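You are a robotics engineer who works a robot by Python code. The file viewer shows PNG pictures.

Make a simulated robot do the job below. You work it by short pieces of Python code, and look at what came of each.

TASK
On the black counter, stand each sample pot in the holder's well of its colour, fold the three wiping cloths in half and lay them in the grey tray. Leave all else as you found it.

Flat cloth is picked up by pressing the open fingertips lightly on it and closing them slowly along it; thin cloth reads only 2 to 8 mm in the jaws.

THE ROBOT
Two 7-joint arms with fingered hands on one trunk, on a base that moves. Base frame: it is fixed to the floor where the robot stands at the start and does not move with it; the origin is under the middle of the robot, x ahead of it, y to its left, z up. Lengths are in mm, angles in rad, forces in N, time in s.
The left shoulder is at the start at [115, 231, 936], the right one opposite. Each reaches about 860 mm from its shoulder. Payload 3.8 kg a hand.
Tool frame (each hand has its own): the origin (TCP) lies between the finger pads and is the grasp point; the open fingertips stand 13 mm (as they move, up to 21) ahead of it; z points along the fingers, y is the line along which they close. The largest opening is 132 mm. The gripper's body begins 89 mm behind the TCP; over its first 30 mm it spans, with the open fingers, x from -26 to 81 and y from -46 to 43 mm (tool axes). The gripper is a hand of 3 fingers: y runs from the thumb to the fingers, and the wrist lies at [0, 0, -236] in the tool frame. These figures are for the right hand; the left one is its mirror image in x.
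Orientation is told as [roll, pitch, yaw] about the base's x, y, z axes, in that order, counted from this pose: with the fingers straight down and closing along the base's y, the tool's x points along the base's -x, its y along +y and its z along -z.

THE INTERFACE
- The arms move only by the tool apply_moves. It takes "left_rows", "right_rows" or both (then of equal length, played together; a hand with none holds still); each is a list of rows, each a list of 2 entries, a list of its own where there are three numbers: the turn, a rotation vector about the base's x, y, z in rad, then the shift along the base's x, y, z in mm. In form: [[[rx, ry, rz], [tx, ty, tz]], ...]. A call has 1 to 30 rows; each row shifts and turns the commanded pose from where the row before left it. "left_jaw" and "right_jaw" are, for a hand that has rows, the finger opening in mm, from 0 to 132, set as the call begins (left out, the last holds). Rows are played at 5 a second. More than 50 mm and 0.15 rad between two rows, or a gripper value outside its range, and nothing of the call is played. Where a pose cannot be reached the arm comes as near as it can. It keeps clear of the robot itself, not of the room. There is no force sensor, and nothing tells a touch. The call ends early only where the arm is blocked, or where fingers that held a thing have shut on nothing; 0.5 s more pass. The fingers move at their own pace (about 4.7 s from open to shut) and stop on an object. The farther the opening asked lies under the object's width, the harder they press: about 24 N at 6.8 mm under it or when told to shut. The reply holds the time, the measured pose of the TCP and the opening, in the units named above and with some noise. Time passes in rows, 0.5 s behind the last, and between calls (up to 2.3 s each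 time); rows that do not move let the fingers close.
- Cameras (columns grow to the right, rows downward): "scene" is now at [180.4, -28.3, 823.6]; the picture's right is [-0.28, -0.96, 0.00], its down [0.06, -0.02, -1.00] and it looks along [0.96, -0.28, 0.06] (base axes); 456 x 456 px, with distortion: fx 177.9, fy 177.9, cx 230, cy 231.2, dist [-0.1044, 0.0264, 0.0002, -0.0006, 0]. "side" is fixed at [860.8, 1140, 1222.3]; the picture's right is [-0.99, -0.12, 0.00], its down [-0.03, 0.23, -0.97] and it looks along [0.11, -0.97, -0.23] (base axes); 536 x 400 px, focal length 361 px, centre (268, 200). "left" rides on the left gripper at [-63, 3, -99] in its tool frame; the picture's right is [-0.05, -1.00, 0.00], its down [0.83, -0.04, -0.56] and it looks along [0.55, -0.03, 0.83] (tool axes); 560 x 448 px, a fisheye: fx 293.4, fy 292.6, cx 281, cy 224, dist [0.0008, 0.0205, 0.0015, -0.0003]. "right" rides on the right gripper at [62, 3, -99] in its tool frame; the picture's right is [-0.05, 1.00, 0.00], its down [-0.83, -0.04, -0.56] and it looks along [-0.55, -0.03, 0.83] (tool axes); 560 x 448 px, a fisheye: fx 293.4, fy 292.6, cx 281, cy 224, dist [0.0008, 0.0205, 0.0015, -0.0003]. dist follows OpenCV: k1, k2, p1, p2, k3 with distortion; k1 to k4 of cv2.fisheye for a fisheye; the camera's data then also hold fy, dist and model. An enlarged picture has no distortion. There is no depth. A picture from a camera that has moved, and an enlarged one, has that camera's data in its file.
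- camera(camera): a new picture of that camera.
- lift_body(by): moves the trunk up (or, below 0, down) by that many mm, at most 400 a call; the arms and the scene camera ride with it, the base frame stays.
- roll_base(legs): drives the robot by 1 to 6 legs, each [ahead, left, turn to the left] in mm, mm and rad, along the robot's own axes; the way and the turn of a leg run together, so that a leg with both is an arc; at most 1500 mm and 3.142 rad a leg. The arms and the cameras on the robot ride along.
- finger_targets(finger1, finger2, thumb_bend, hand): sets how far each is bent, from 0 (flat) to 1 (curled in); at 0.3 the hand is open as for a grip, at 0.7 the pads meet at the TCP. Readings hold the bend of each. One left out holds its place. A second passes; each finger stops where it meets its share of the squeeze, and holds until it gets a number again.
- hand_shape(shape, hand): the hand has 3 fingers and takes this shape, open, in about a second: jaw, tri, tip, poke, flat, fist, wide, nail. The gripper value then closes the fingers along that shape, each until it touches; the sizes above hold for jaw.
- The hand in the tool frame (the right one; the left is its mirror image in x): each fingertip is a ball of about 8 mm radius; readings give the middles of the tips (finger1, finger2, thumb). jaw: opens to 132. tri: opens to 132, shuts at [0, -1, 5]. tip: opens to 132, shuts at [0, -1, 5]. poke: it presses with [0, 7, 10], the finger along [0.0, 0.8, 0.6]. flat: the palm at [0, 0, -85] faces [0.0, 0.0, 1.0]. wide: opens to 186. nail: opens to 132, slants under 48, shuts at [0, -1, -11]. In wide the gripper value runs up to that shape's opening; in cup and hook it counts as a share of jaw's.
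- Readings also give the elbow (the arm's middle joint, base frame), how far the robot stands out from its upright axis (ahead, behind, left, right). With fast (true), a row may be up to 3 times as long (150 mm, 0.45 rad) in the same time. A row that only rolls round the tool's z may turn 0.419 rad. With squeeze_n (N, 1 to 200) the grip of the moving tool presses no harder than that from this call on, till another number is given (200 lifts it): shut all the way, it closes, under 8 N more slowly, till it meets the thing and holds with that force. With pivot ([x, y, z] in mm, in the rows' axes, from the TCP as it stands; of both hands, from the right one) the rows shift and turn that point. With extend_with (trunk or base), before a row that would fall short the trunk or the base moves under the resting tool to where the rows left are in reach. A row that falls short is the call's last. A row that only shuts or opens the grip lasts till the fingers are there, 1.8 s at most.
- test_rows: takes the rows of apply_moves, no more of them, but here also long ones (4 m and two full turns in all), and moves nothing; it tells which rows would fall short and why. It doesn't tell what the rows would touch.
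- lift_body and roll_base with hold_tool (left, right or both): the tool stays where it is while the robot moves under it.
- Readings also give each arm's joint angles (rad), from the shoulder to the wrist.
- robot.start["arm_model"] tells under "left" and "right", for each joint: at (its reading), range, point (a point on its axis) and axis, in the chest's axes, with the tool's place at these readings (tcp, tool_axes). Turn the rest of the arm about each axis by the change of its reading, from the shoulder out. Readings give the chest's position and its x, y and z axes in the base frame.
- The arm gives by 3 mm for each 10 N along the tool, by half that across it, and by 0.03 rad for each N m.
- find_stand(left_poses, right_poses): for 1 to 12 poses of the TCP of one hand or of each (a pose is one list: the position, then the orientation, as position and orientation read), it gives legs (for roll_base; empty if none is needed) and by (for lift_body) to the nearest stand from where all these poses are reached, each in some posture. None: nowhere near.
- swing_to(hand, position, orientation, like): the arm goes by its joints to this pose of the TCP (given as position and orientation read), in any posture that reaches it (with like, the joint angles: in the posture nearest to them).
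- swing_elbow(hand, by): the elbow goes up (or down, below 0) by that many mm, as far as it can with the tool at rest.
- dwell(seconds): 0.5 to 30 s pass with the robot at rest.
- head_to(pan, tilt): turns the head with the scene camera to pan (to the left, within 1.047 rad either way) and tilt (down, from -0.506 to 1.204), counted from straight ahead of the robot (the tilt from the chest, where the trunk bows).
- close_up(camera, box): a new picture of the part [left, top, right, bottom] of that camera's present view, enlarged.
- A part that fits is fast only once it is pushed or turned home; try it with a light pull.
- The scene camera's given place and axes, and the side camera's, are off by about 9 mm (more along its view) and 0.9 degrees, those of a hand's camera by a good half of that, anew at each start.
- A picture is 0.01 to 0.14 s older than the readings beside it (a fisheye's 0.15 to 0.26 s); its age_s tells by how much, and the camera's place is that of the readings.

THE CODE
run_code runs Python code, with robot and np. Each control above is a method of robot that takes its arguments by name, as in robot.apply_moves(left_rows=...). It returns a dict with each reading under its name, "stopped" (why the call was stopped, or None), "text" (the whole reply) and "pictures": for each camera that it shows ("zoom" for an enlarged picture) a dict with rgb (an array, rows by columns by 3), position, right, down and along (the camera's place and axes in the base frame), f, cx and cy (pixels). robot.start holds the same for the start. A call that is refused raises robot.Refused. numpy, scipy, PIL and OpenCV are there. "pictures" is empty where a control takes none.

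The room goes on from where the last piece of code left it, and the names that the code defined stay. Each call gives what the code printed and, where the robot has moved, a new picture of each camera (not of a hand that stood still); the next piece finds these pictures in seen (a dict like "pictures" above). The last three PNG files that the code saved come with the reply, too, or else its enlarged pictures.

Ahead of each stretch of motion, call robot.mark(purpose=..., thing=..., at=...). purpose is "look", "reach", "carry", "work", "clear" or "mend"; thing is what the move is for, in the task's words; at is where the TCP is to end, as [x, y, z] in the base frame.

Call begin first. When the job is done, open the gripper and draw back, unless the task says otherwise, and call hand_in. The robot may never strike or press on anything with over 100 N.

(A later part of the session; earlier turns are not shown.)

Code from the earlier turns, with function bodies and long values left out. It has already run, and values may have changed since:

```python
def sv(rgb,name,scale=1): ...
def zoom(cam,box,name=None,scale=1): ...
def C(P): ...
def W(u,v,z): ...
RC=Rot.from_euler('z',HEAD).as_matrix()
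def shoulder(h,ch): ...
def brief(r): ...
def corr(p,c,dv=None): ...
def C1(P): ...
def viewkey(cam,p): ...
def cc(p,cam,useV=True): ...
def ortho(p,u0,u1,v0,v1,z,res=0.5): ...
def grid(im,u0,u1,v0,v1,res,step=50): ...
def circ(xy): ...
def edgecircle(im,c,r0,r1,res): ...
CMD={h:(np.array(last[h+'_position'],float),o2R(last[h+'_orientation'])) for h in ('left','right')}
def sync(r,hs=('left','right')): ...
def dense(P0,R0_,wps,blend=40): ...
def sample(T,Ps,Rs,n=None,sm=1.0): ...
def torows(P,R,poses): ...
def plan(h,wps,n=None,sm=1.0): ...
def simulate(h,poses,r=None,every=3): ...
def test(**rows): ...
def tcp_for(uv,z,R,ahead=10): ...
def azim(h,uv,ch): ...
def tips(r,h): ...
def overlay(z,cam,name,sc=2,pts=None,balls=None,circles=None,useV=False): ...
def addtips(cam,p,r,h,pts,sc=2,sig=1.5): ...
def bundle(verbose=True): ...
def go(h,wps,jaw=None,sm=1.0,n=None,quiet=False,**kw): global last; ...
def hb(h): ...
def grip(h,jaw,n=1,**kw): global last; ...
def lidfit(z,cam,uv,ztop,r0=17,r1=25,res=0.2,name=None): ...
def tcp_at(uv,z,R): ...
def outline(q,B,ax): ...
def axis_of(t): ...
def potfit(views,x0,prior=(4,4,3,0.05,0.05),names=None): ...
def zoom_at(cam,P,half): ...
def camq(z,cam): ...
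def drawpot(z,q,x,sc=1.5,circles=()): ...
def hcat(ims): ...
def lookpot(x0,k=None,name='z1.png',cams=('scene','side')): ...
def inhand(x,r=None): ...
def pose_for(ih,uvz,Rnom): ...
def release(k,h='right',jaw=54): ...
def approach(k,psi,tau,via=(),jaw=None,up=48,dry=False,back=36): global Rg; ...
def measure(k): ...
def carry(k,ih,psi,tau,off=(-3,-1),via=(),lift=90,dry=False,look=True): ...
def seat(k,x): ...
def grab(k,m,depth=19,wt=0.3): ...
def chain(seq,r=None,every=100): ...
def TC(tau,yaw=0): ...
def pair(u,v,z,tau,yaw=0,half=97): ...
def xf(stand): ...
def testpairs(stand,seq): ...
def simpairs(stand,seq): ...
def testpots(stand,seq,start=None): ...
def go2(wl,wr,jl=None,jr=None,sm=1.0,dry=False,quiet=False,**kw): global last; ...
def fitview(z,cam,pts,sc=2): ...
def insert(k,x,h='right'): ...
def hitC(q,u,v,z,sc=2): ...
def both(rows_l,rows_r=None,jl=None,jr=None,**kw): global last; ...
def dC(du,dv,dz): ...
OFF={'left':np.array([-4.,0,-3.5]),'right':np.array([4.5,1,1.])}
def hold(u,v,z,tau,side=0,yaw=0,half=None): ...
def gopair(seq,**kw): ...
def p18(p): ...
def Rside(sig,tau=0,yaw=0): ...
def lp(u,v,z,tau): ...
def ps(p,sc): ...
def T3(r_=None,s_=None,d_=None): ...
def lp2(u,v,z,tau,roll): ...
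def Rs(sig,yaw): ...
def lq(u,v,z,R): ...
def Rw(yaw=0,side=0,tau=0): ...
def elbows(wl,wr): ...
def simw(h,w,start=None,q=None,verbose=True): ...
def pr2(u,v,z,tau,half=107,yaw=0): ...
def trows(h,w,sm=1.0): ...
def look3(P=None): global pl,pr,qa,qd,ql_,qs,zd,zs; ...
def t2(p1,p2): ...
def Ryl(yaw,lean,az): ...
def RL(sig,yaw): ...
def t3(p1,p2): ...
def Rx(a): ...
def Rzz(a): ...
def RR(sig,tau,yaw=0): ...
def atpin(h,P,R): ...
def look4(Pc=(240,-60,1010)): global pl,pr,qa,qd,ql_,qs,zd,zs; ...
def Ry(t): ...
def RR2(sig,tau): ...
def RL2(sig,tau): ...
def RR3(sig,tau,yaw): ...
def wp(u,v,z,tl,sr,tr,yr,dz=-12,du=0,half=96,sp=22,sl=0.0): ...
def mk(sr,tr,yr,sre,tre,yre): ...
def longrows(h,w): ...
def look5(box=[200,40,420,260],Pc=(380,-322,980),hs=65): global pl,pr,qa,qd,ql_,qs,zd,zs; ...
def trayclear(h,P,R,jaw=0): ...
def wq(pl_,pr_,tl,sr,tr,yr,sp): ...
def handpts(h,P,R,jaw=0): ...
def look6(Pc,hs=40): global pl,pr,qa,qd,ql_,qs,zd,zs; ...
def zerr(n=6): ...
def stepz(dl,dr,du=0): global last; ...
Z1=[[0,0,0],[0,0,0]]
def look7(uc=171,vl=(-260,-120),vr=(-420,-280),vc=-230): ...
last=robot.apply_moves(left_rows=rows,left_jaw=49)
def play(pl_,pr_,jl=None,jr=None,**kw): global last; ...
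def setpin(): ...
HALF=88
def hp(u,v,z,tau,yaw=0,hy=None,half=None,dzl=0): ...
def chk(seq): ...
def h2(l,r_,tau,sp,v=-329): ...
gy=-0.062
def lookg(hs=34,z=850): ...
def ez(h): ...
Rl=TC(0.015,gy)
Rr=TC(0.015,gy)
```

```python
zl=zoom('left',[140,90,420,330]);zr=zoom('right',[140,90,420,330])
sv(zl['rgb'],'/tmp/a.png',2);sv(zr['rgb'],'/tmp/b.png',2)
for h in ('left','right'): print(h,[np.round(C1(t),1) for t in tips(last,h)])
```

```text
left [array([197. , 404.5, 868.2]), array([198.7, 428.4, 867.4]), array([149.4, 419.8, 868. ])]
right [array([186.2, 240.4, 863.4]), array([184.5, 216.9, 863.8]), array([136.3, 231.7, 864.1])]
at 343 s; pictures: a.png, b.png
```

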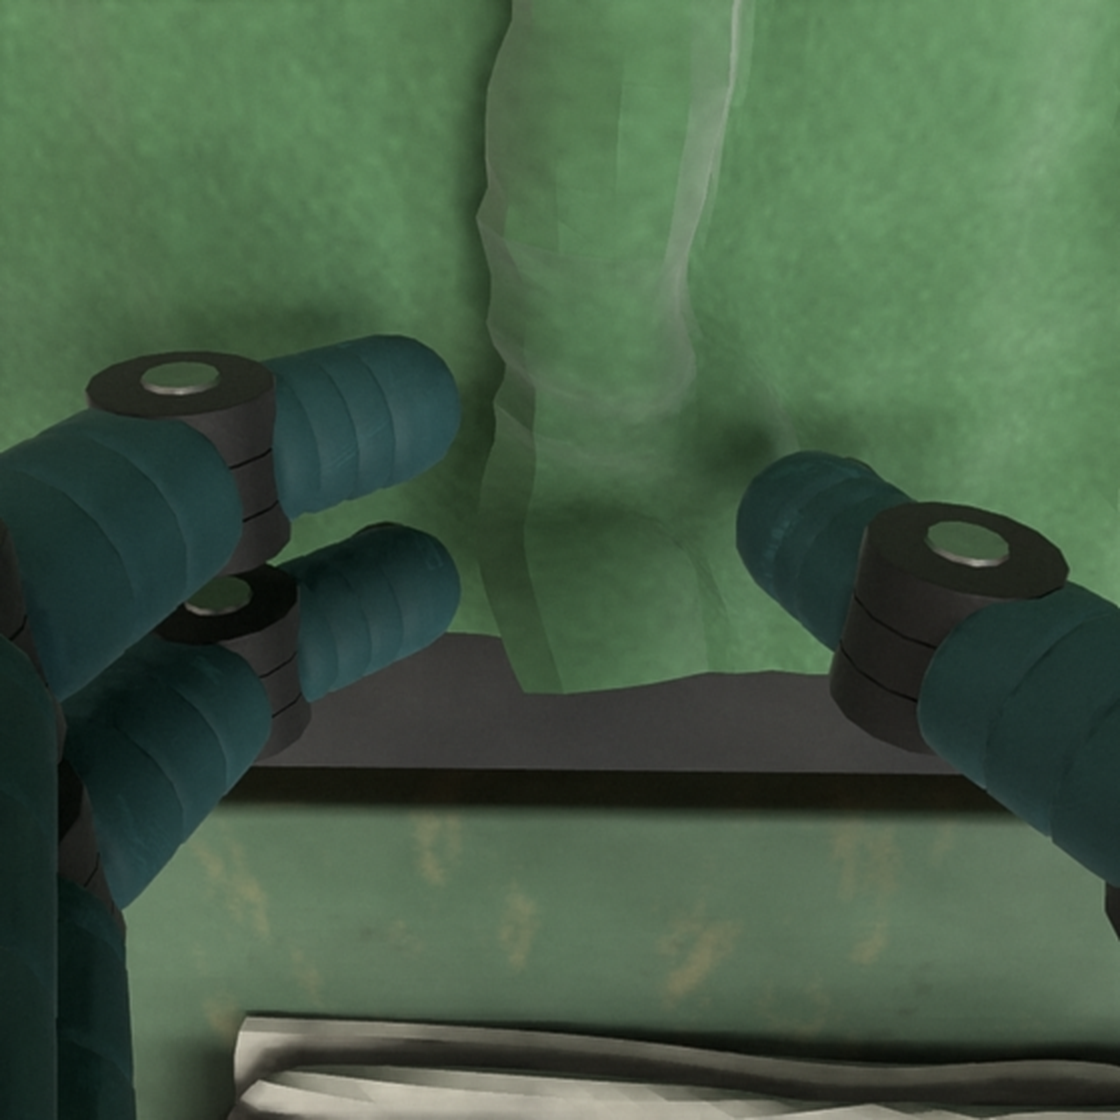

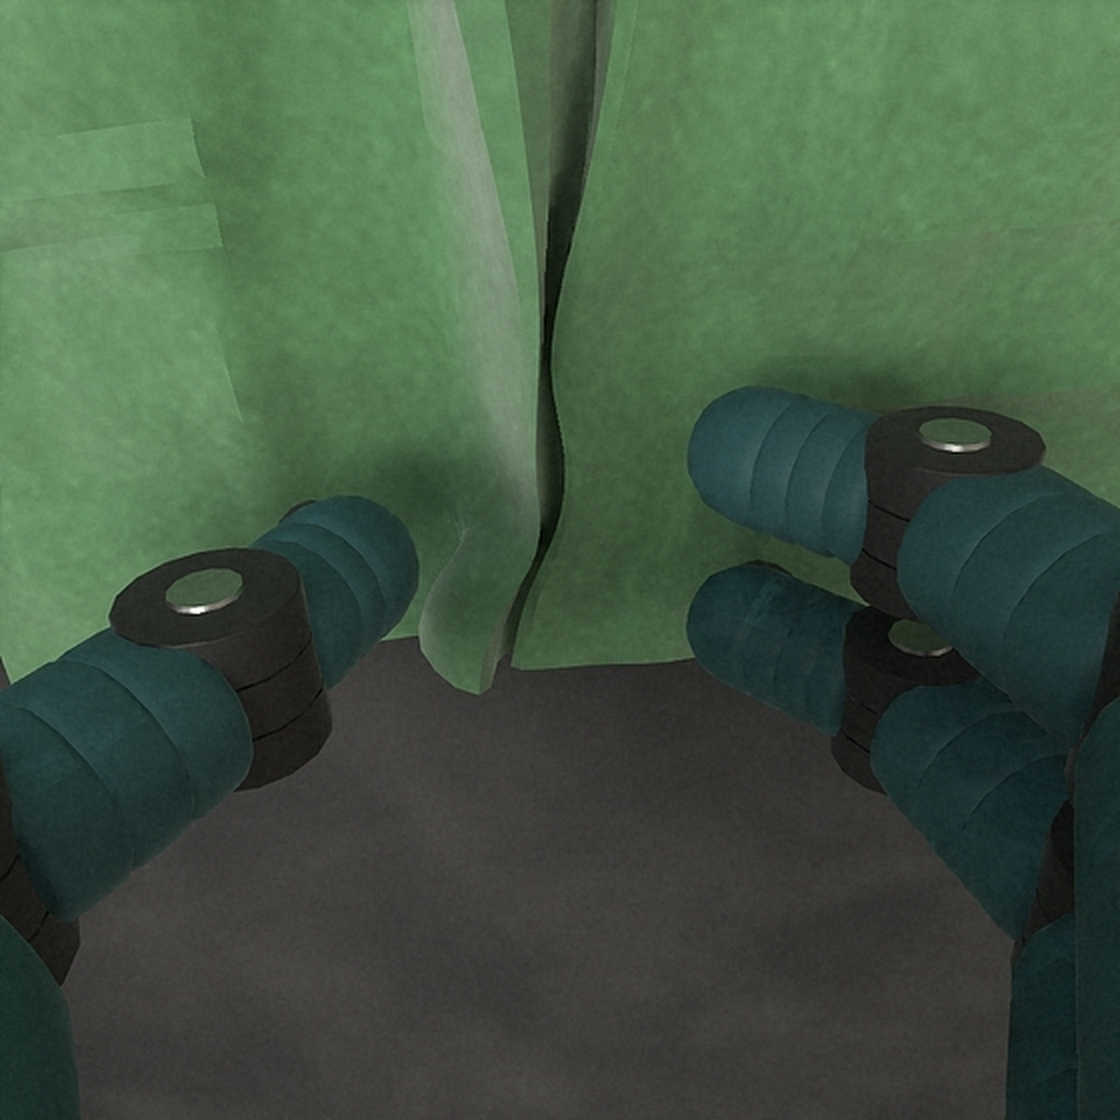

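```python
Rg=TC(0.015,-0.09)
wl=[(W(184,419,868),Rg,35),(W(187,419,855.7),Rg,30)]
wr=[(W(169,232,863),Rg,35),(W(171.5,232,849.3),Rg,30)]
go2(wl,wr,dry=True)
```

```text
3 every row is in reach
left fingertips at the last pose, as now bent (base frame): [[887.0, 349.0, 849.0], [875.0, 370.0, 849.0], [838.0, 336.0, 850.0]]
right fingertips at the last pose, as now bent (base frame): [[964.0, 205.0, 845.0], [976.0, 183.0, 845.0], [927.0, 171.0, 845.0]]
at 343 s; pictures: scene, side
```

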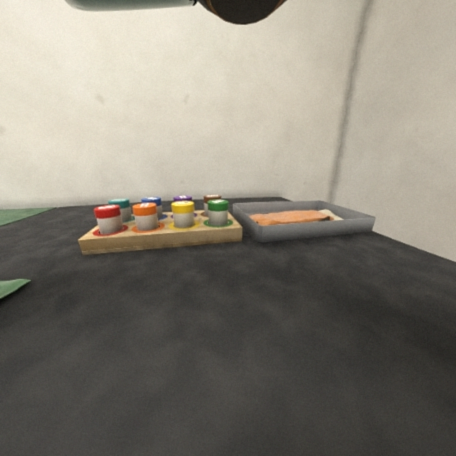

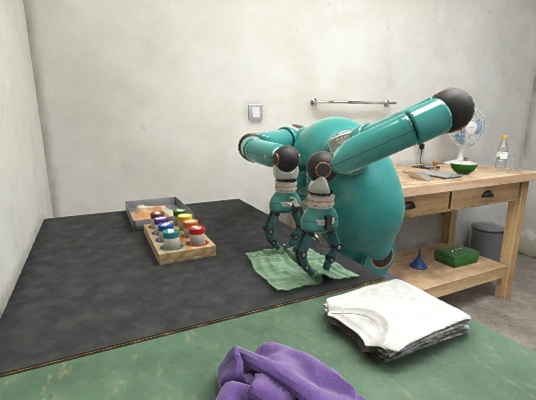

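```python
robot.mark(purpose="reach",thing="green wiping cloth",at=[float(x) for x in W(187,419,856)])
wl=[(W(184,419,868),Rg,8),(W(187,419,855.7),Rg,7)]
wr=[(W(169,232,863),Rg,8),(W(171.5,232,849.3),Rg,7)]
r=go2(wl,wr,jl=38,jr=43)
print(ez('left'),ez('right'))
for h in ('left','right'): print(h,[np.round(C1(t),1) for t in tips(last,h)])
lookg(45,852)
```

```text
t 344.5 left [187.  418.5 854.7] err [-0.  -0.5 -1. ] [ 0.004 -0.001  0.005] w 38.0 q [1.667, 2.257, -1.738, 2.295, -1.508, 1.068, -2.669] elb [ -57.  532. 1229.] tips [[-11.5, 26.8, 5.7], [12.4, 26.1, 5.4], [-0.3, -28.7, 4.0]] chest [809.4, -182.9, 1116.8]
t 344.5 right [169.5 230.5 850.6] err [-2.  -1.5  1.3] [-0.002  0.004 -0.001] w 43.3 q [2.044, -0.248, -1.306, 1.061, 1.499, -1.524, 1.621] elb [ 127.  -64. 1103.] tips [[11.4, 29.7, 4.8], [-12.1, 30.2, 5.7], [0.7, -31.2, 4.6]] chest [809.4, -182.9, 1116.8]
-1.0 1.3000000000000682
left [array([212.8, 404.8, 849.4]), array([214.1, 428.6, 849.8]), array([158.4, 420.6, 850.2])]
right [array([200.2, 239.1, 846.1]), array([198.5, 215.6, 845.3]), array([138.5, 234. , 845.7])]
at 345 s; pictures: scene, right, left, side, b.png, a.png
```

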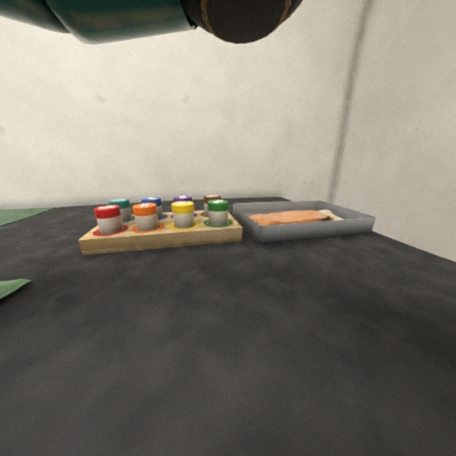

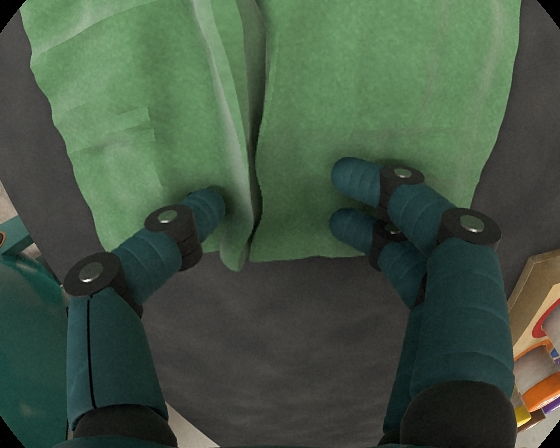

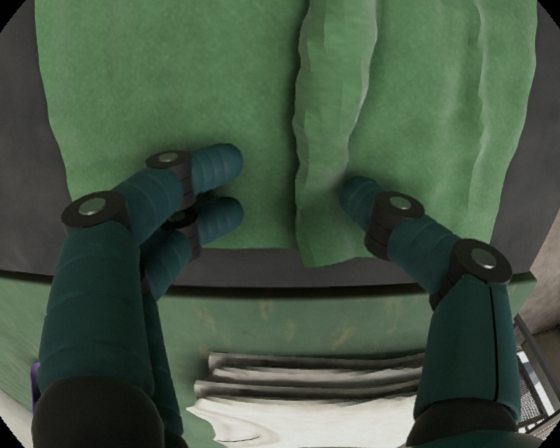

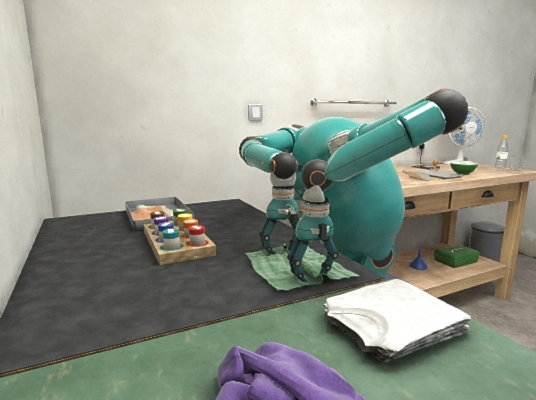

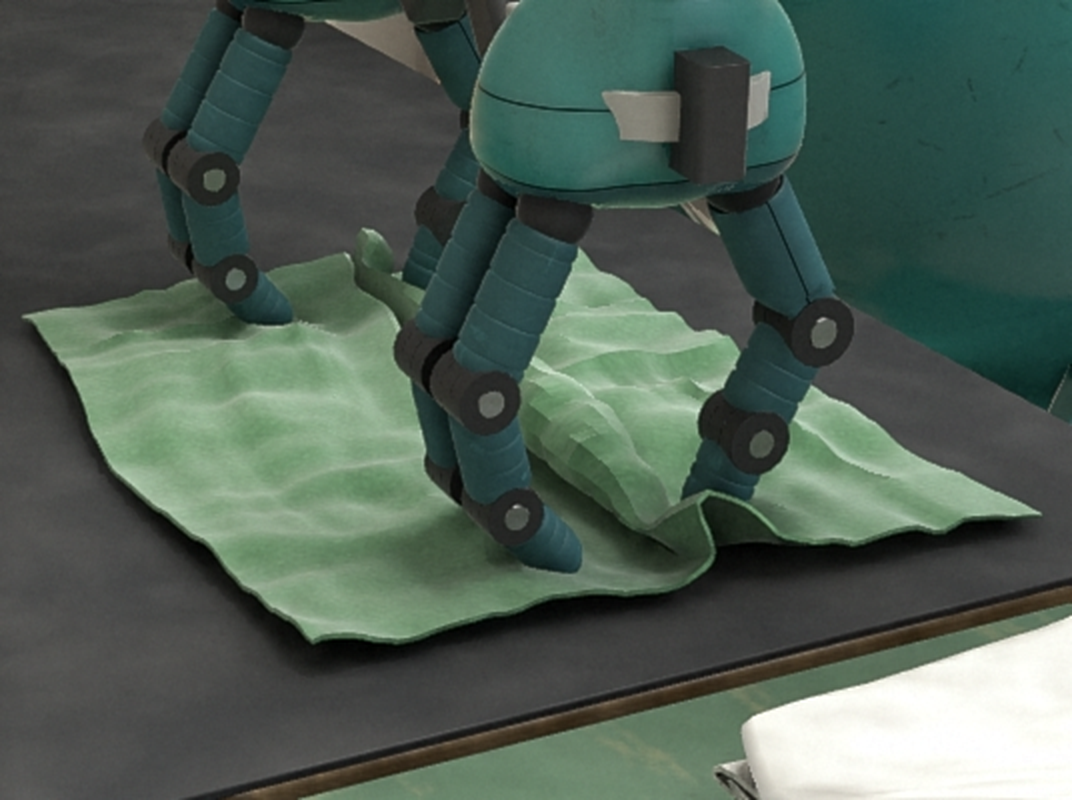

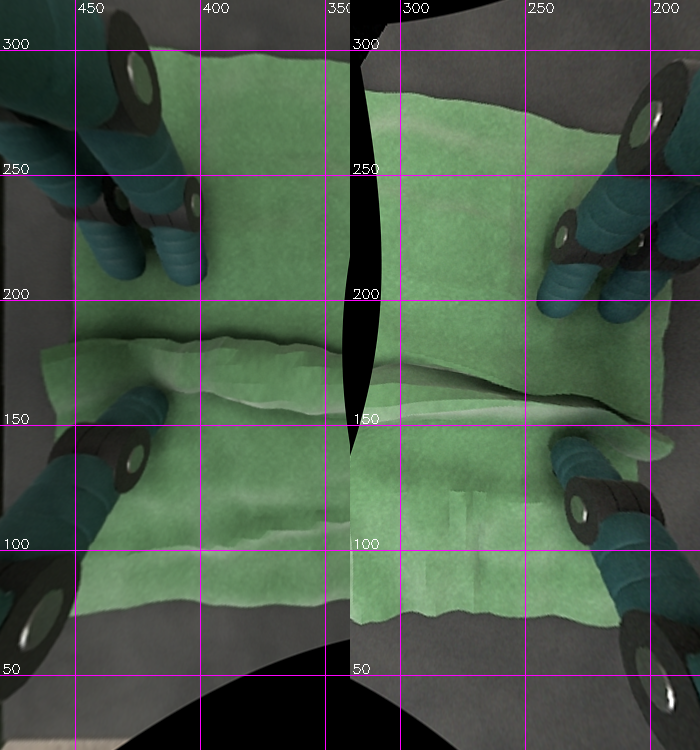

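```python
robot.mark(purpose="reach",thing="green wiping cloth",at=[float(x) for x in W(187,419,855)])
z0=[[0,0,0],[0,0,0]]
rows=[[[0,0,0],[0,0,-0.4]]]+[z0]*8
r=both(rows,jl=0,jr=0,squeeze_n=7.5)
print(r['text'][:600])
print(ez('left'),ez('right'))
lookg(45,852)
```

```text
t 348.7 left [186.4 418.1 855.6] err [-0.6 -0.9  0.3] [ 0.002 -0.001  0.006] w 0.0 q [1.669, 2.258, -1.737, 2.295, -1.503, 1.072, -2.67] elb [ -57.  531. 1229.] tips [[-11.7, 6.4, 5.6], [11.0, 15.9, 4.0], [0.3, -6.0, 4.6]] chest [809.3, -183.2, 1116.7]
t 348.7 right [169.6 230.8 850.1] err [-1.9 -1.2  1.2] [-0.002  0.004 -0.001] w 4.9 q [2.044, -0.25, -1.306, 1.059, 1.497, -1.524, 1.621] elb [ 126.  -64. 1103.] tips [[12.0, -1.4, 5.1], [-11.7, 2.7, 2.5], [-0.7, -16.0, 3.0]] chest [809.3, -183.2, 1116.7]
time_s: 348.7
left_position: [859.5, 347.7, 855.6]
left_orientation: [0.016, 0.002, -1.072]
left_gripper_width: 0.0
left_shape: jaw
left_bend: [0.7, 0.66, 0.7]
left_fingertips: [[-11.7, 6.4, 5.6], [11.0, 15.9, 4.0], [0.3, -6.0, 4.6]]
left_joint angles: [1.669, 2.258, -1.737, 2.295, -1.503, 1.072, -2.67]
left_elbow: [593.9, 308.0, 1229.1]
right_position: [948.6, 182.0, 850.1]
right_orientation: [0.011, -0.002, -1.079]
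right_gripper_width: 4.9
right_shape: jaw
right_bend: [0.73, 0.72, 0.65]
right_fingertips: [[12.0, -1.4, 5.1], [-11.7, 2.7, 2.5], [-0.7, -16.0, 3.0]]
right_joint angles: [2.044, -
0.2999999999999545 1.2000000000000455
at 349 s; pictures: scene, right, left, side, b.png, a.png
```

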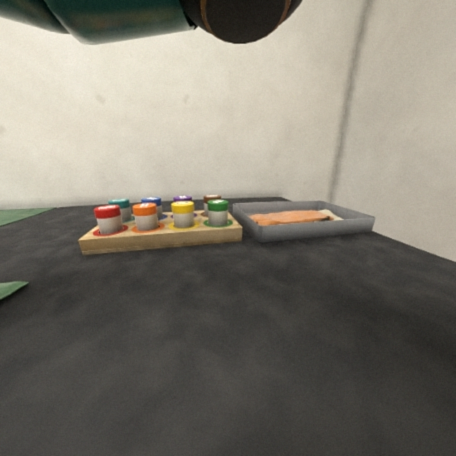

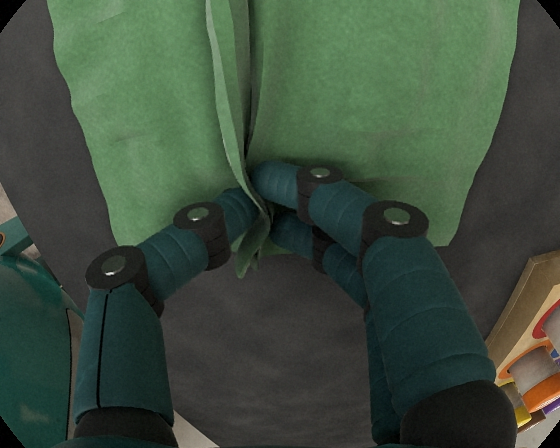

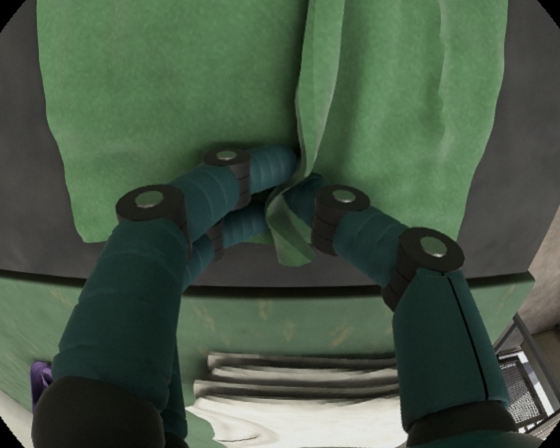

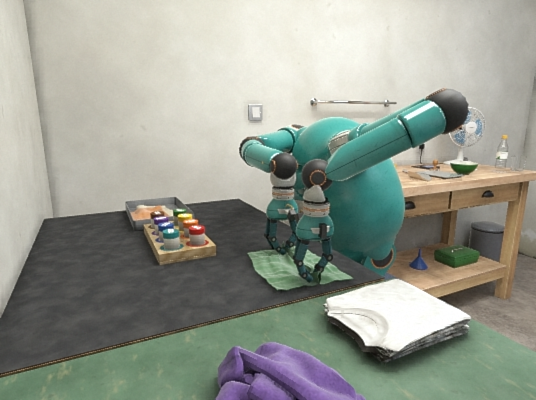

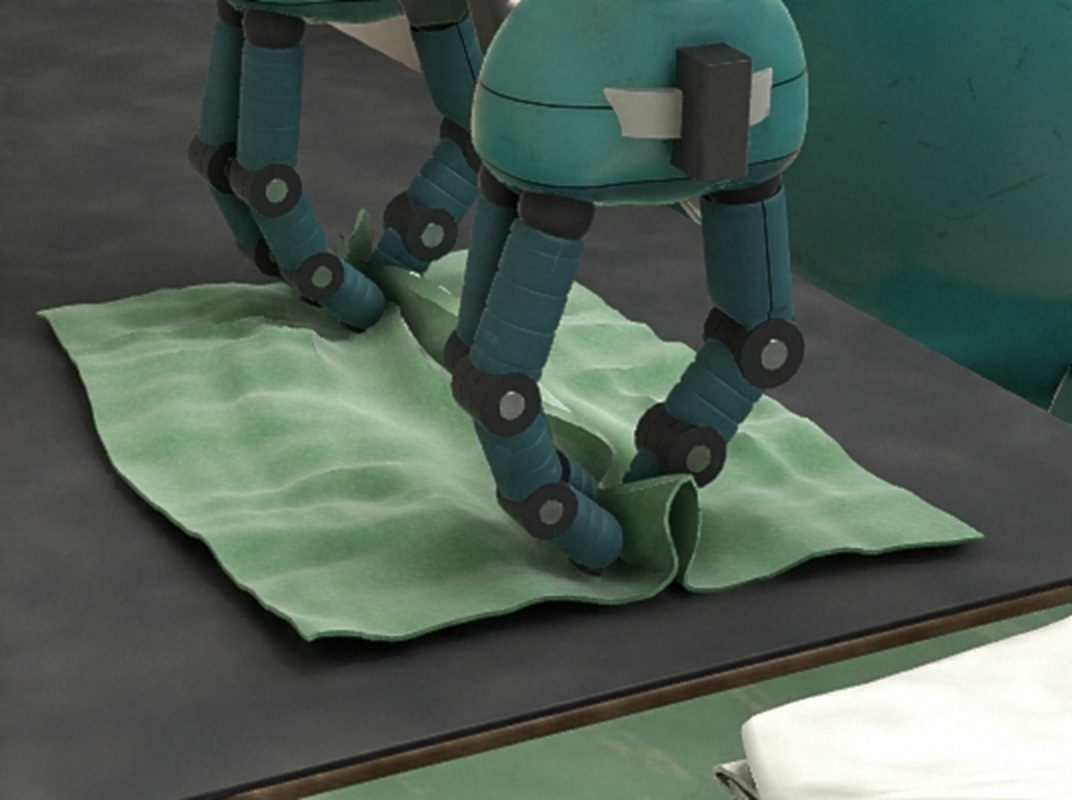

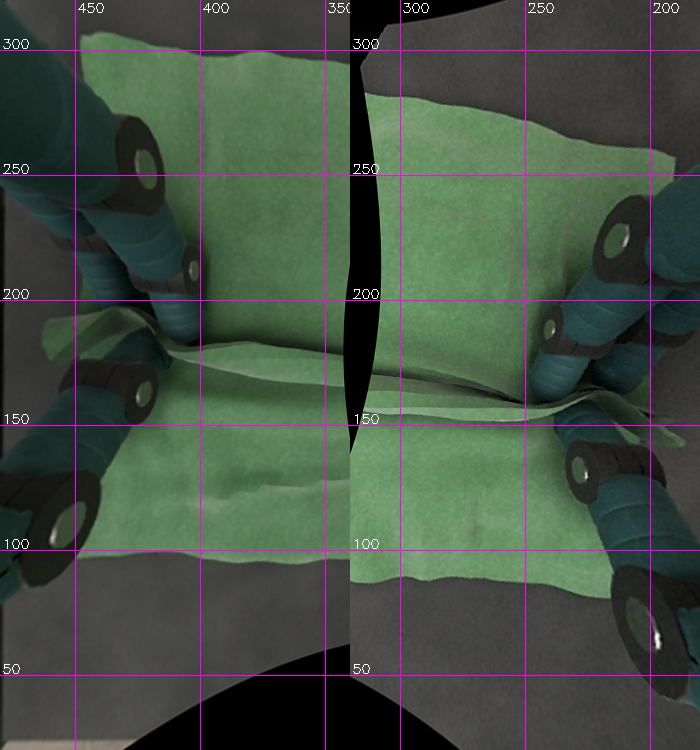

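```python
robot.mark(purpose="mend",thing="green wiping cloth",at=[float(x) for x in W(200,419,855)])
N=7
def hop(h,u1,z1,lift=6):
    p=C1(CMD[h][0]);out=[]
    for i in range(1,N+1):
        t=i/N;a=np.clip((i-0.5)/5,0,1);a=a*a*(3-2*a)*0.5+a*0.5
        out.append((W(p[0]+(u1-p[0])*a,p[1],p[2]+(z1-p[2])*t+lift*np.sin(np.pi*t)),CMD[h][1]))
    return out
play(hop('left',200.5,855.3),hop('right',178,848.9),jl=26,jr=33,squeeze_n=25)
print(ez('left'),ez('right'))
for h in ('left','right'): print(h,[np.round(C1(t),1) for t in tips(last,h)])
lookg(45,852)
```

```text
t 350.6 left [200.6 418.5 854.7] err [ 0.1 -0.5 -0.6] [ 0.002 -0.002  0.005] w 26.6 q [1.665, 2.218, -1.723, 2.255, -1.492, 1.073, -2.67] elb [ -44.  532. 1227.] tips [[-11.6, 20.9, 4.9], [11.5, 21.3, 4.9], [0.3, -22.0, 4.4]] chest [809.4, -183.0, 1116.8]
t 350.6 right [176.7 230.6 850.6] err [-1.3 -1.4  1.7] [-0.002  0.004  0.001] w 33.4 q [2.044, -0.253, -1.3, 1.03, 1.496, -1.525, 1.595] elb [ 125.  -63. 1103.] tips [[12.5, 25.2, 5.8], [-12.3, 24.8, 5.5], [0.1, -26.2, 3.5]] chest [809.4, -183.0, 1116.8]
-0.599999999999909 1.7000000000000455
left [array([220.5, 405.1, 850.1]), array([222.9, 428.1, 850.2]), array([178.8, 420.6, 849.9])]
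right [array([203. , 240.8, 845.1]), array([200.3, 216.2, 845.4]), array([150.6, 233.1, 846.8])]
at 351 s; pictures: scene, right, left, side, b.png, a.png
```

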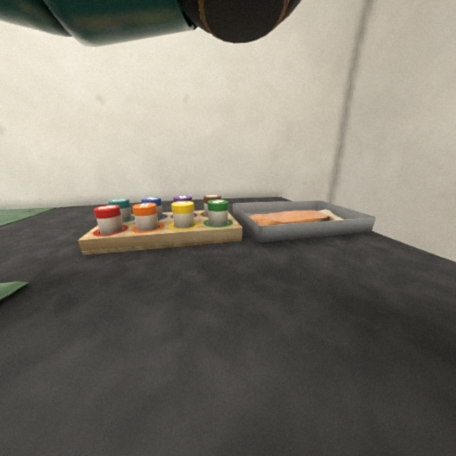

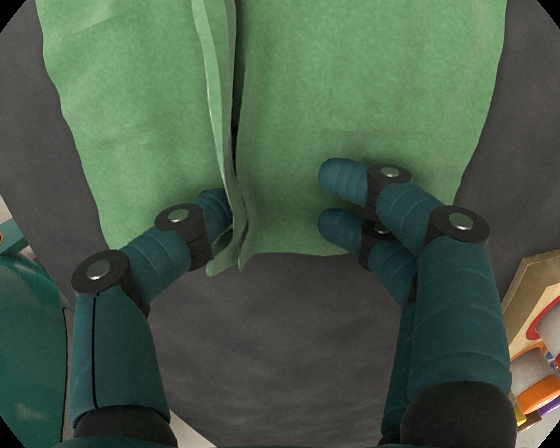

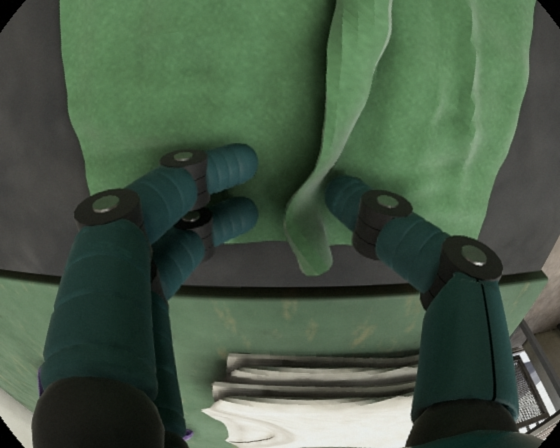

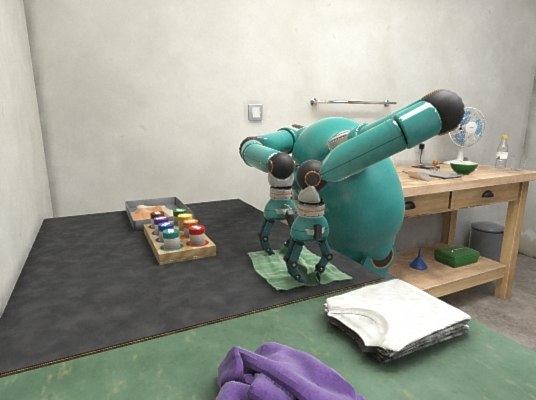

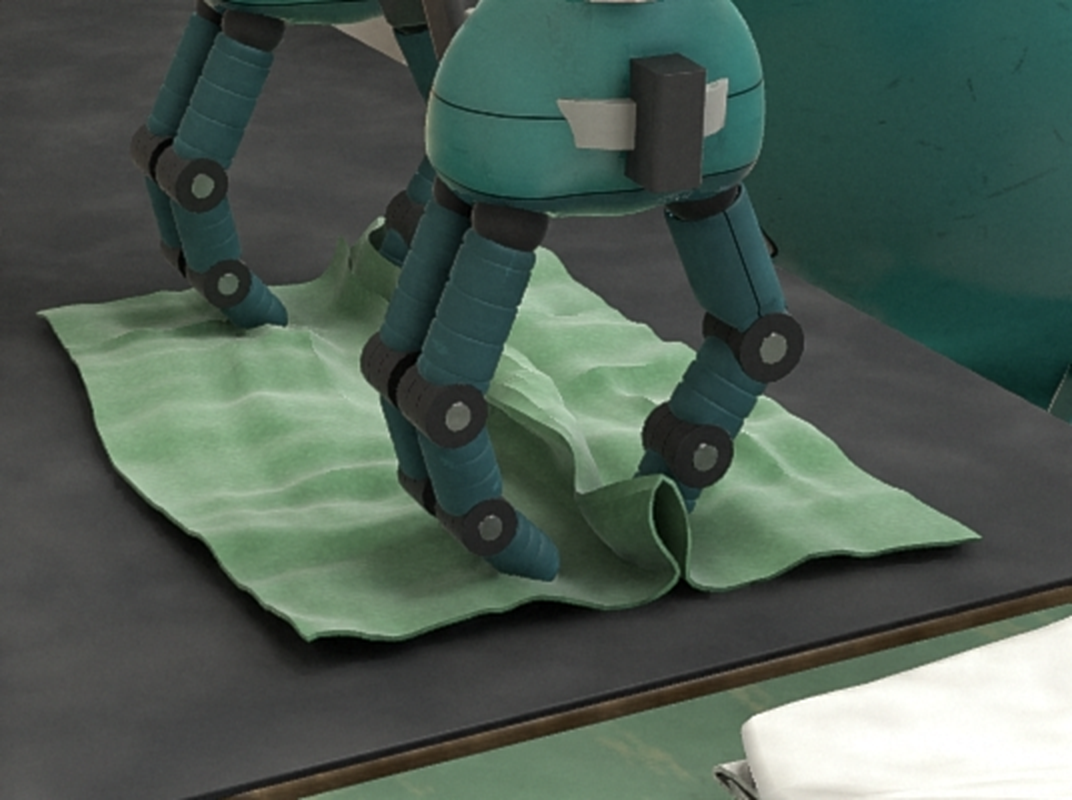

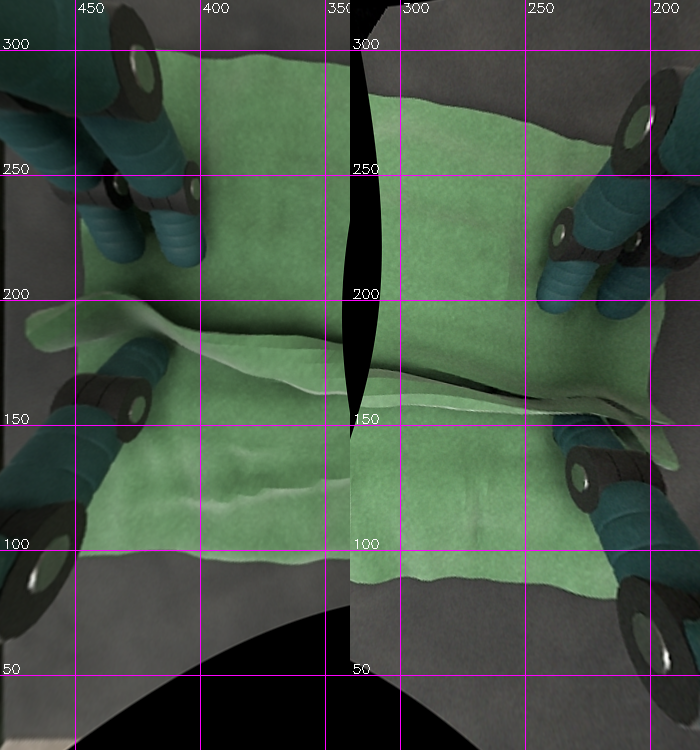

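```python
robot.mark(purpose="reach",thing="green wiping cloth",at=[float(x) for x in W(212,419,855)])
def sweep(h,du,n,tot):
    p=C1(CMD[h][0]);return [(W(p[0]+du*min(1,i/n),p[1],p[2]-0.2*min(1,i/2)),CMD[h][1]) for i in range(1,tot+1)]
play(sweep('left',12,6,10),sweep('right',16.5,7,10),jl=0,jr=0,squeeze_n=7.5)
print(last['stopped'],ez('left'),ez('right'))
for h in ('left','right'): print(h,[np.round(C1(t),1) for t in tips(last,h)])
lookg(45,852)
```

```text
t 353.1 left [211.3 417.9 854.4] err [-1.2 -1.1 -0.7] [0.002 0.003 0.005] w 2.3 q [1.667, 2.183, -1.712, 2.22, -1.478, 1.084, -2.672] elb [ -33.  532. 1225.] tips [[-12.3, 3.0, 3.7], [11.7, 6.1, 4.2], [0.7, -11.6, 3.7]] chest [809.2, -183.1, 1116.7]
t 353.1 right [192.9 230.9 850.1] err [-1.6 -1.1  1.4] [-0.002  0.004 -0.001] w 5.7 q [2.047, -0.267, -1.293, 0.949, 1.494, -1.524, 1.531] elb [ 123.  -59. 1103.] tips [[12.3, -1.2, 4.1], [-11.1, -1.1, 4.0], [-0.2, -18.9, 2.5]] chest [809.2, -183.1, 1116.7]
None -0.6999999999999318 1.400000000000091
left [array([213.2, 405.4, 850.7]), array([218.4, 429.1, 850.3]), array([199.8, 419.6, 850.6])]
right [array([192.9, 243.3, 846. ]), array([190.9, 220. , 846.1]), array([174.1, 232.5, 847.4])]
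at 353 s; pictures: scene, right, left, side, b.png, a.png
```

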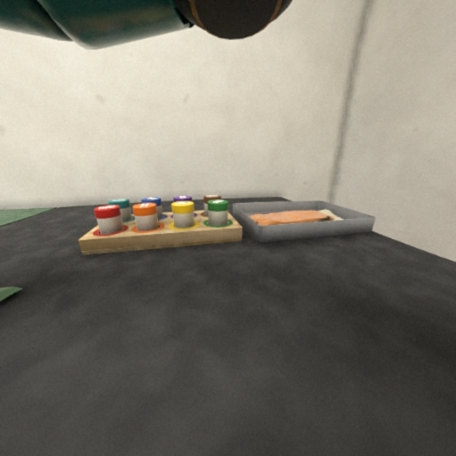

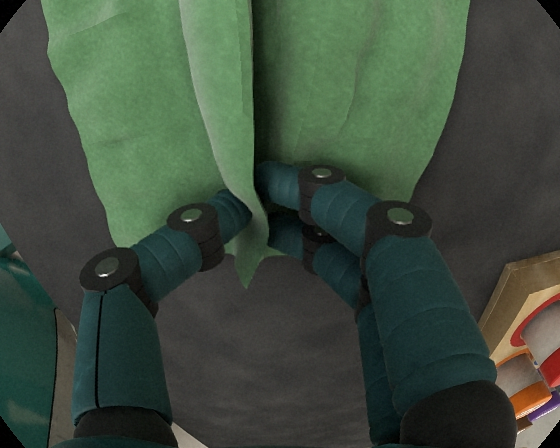

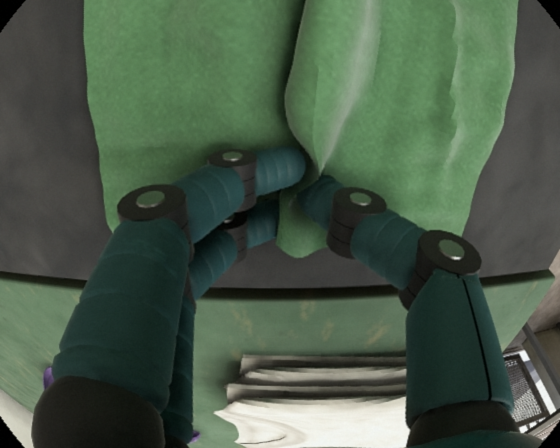

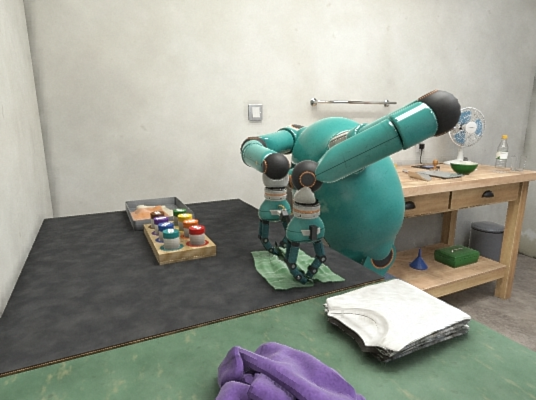

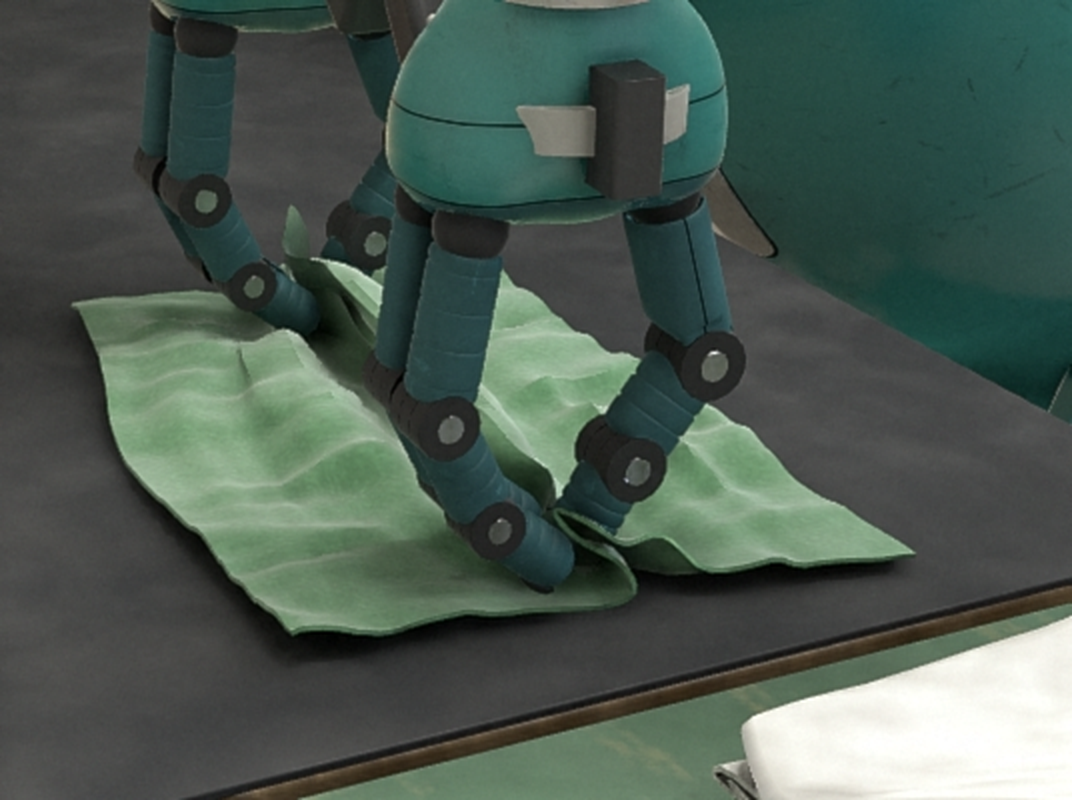

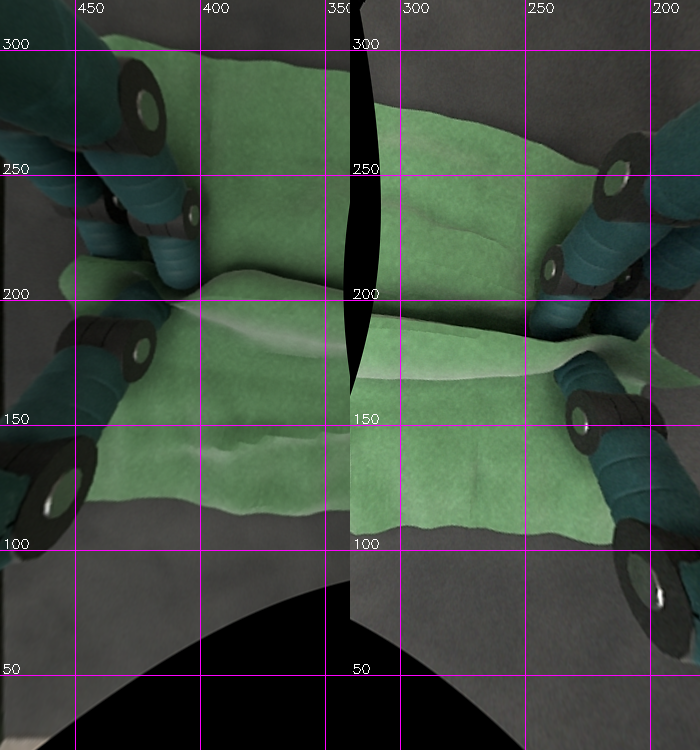

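```python
zl=zoom('left',[220,90,400,270]);zr=zoom('right',[170,120,350,300])
sv(zl['rgb'],'/tmp/a.png',1.6);sv(zr['rgb'],'/tmp/b.png',1.6)
zz=zoom_at('side',W(205,425,852),20);sv(zz['rgb'],'/tmp/c.png',2)
```

```text
at 353 s; pictures: a.png, b.png, c.png
```

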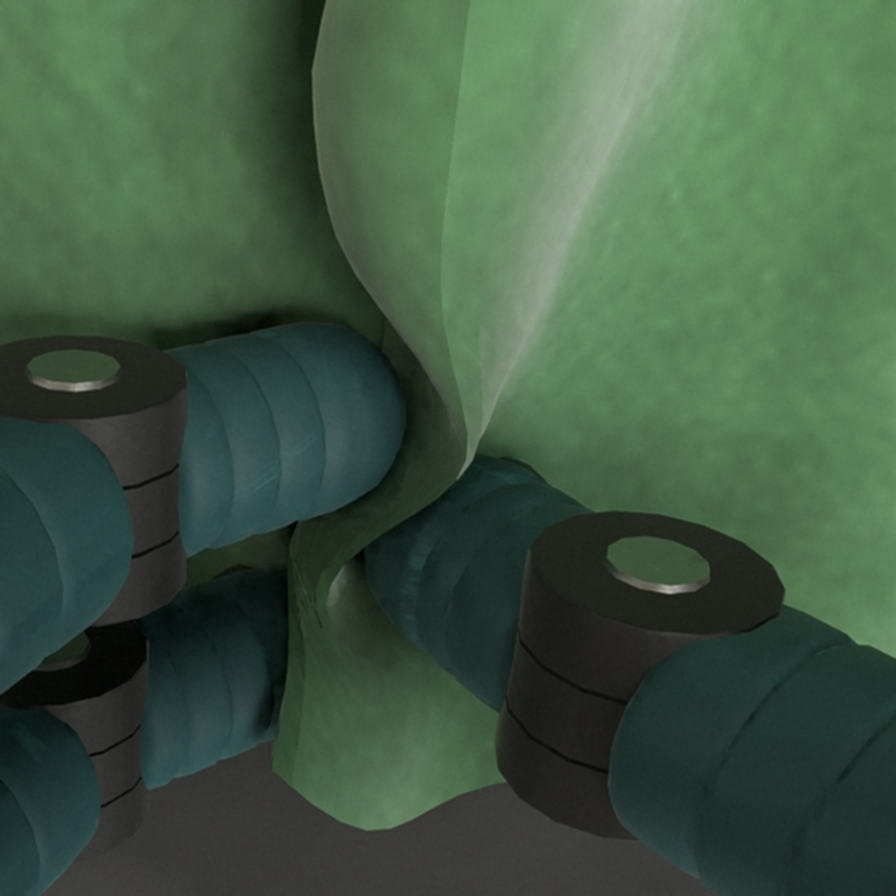

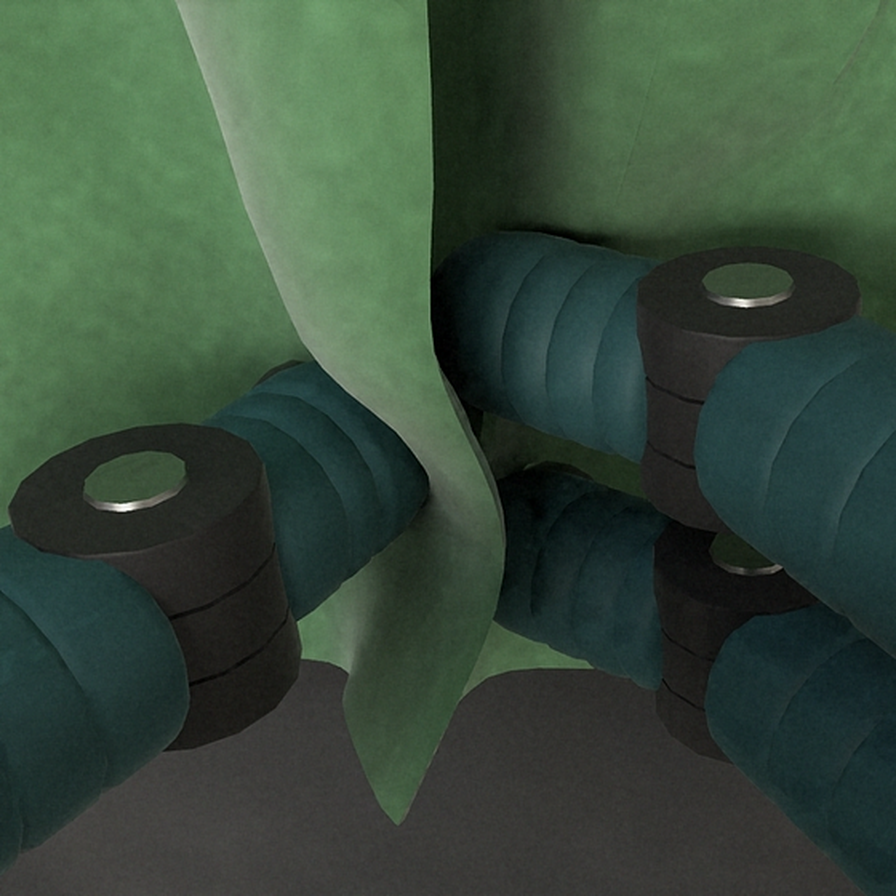

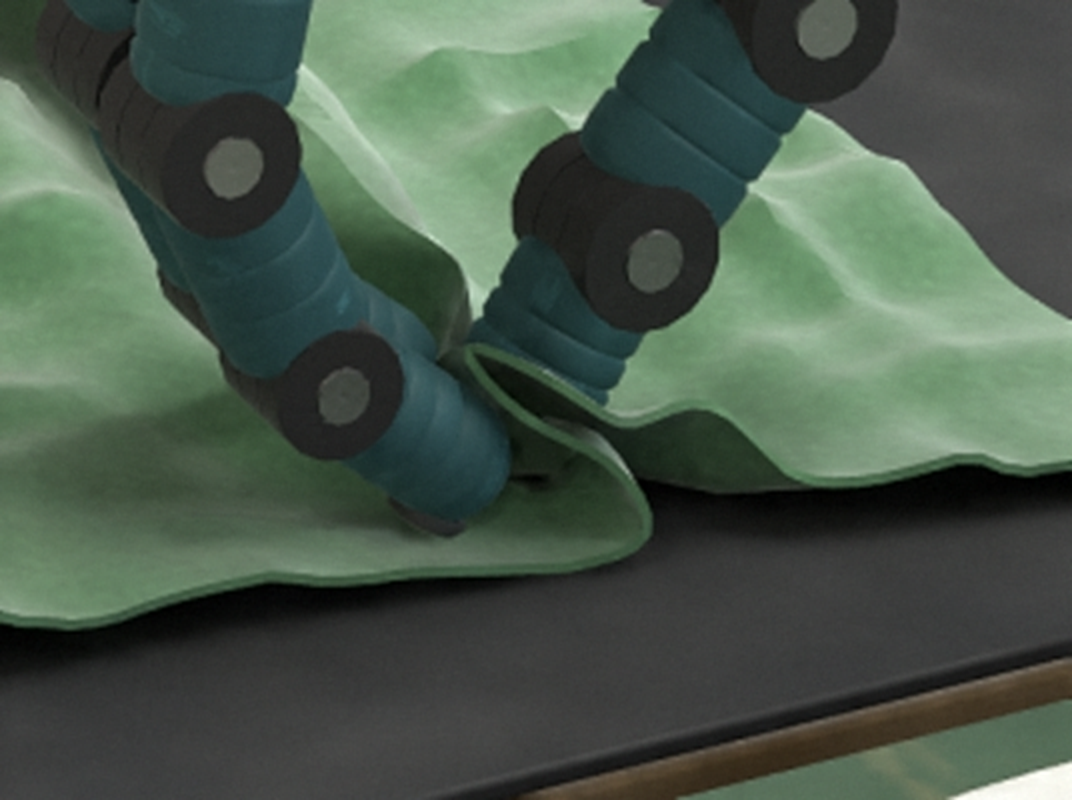

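```python
sc=seen['scene'] if 'scene' in seen else robot.camera(camera='scene')['pictures']['scene']
print(C1(sc['position']),np.array(sc['along'])@RC)
d=W(190,260,860)-np.array(sc['position']);print(np.arctan2(d[1],d[0])-0.395, np.arctan2(-d[2],np.hypot(d[0],d[1])))
print([k for k in last if 'head' in k or 'chest' in k],[last[k] for k in last if 'head' in k or 'chest' in k])
```

```text
[ 26.2 -36.8 987.7] [ 0.912 -0.228 -0.342]
1.254166391121969 0.36026744552937273
['robot x, y, heading', 'chest position', 'chest axes', 'head pan, tilt'] [[782.5, -195.8, 0.395], [809.2, -183.1, 1116.7], [[0.8596, 0.3528, -0.3697], [-0.3796, 0.9252, 0.0003], [0.3421, 0.1401, 0.9292]], [-0.051, 0.349]]
at 353 s; pictures: none, as the robot has not moved
```

```python
robot.mark(purpose="look",thing="green wiping cloth",at=[float(x) for x in CMD['right'][0]])
last=robot.head_to(pan=0.75,tilt=0.35)
zs=zoom_at('scene',W(185,240,858),45);qs=camq(zs,'scene');sv(zs['rgb'],'/tmp/a.png',2.4)
print(C1(zs['position']))
```

```text
[ 13.4  44.3 987.8]
at 355 s; pictures: scene, side, a.png
```

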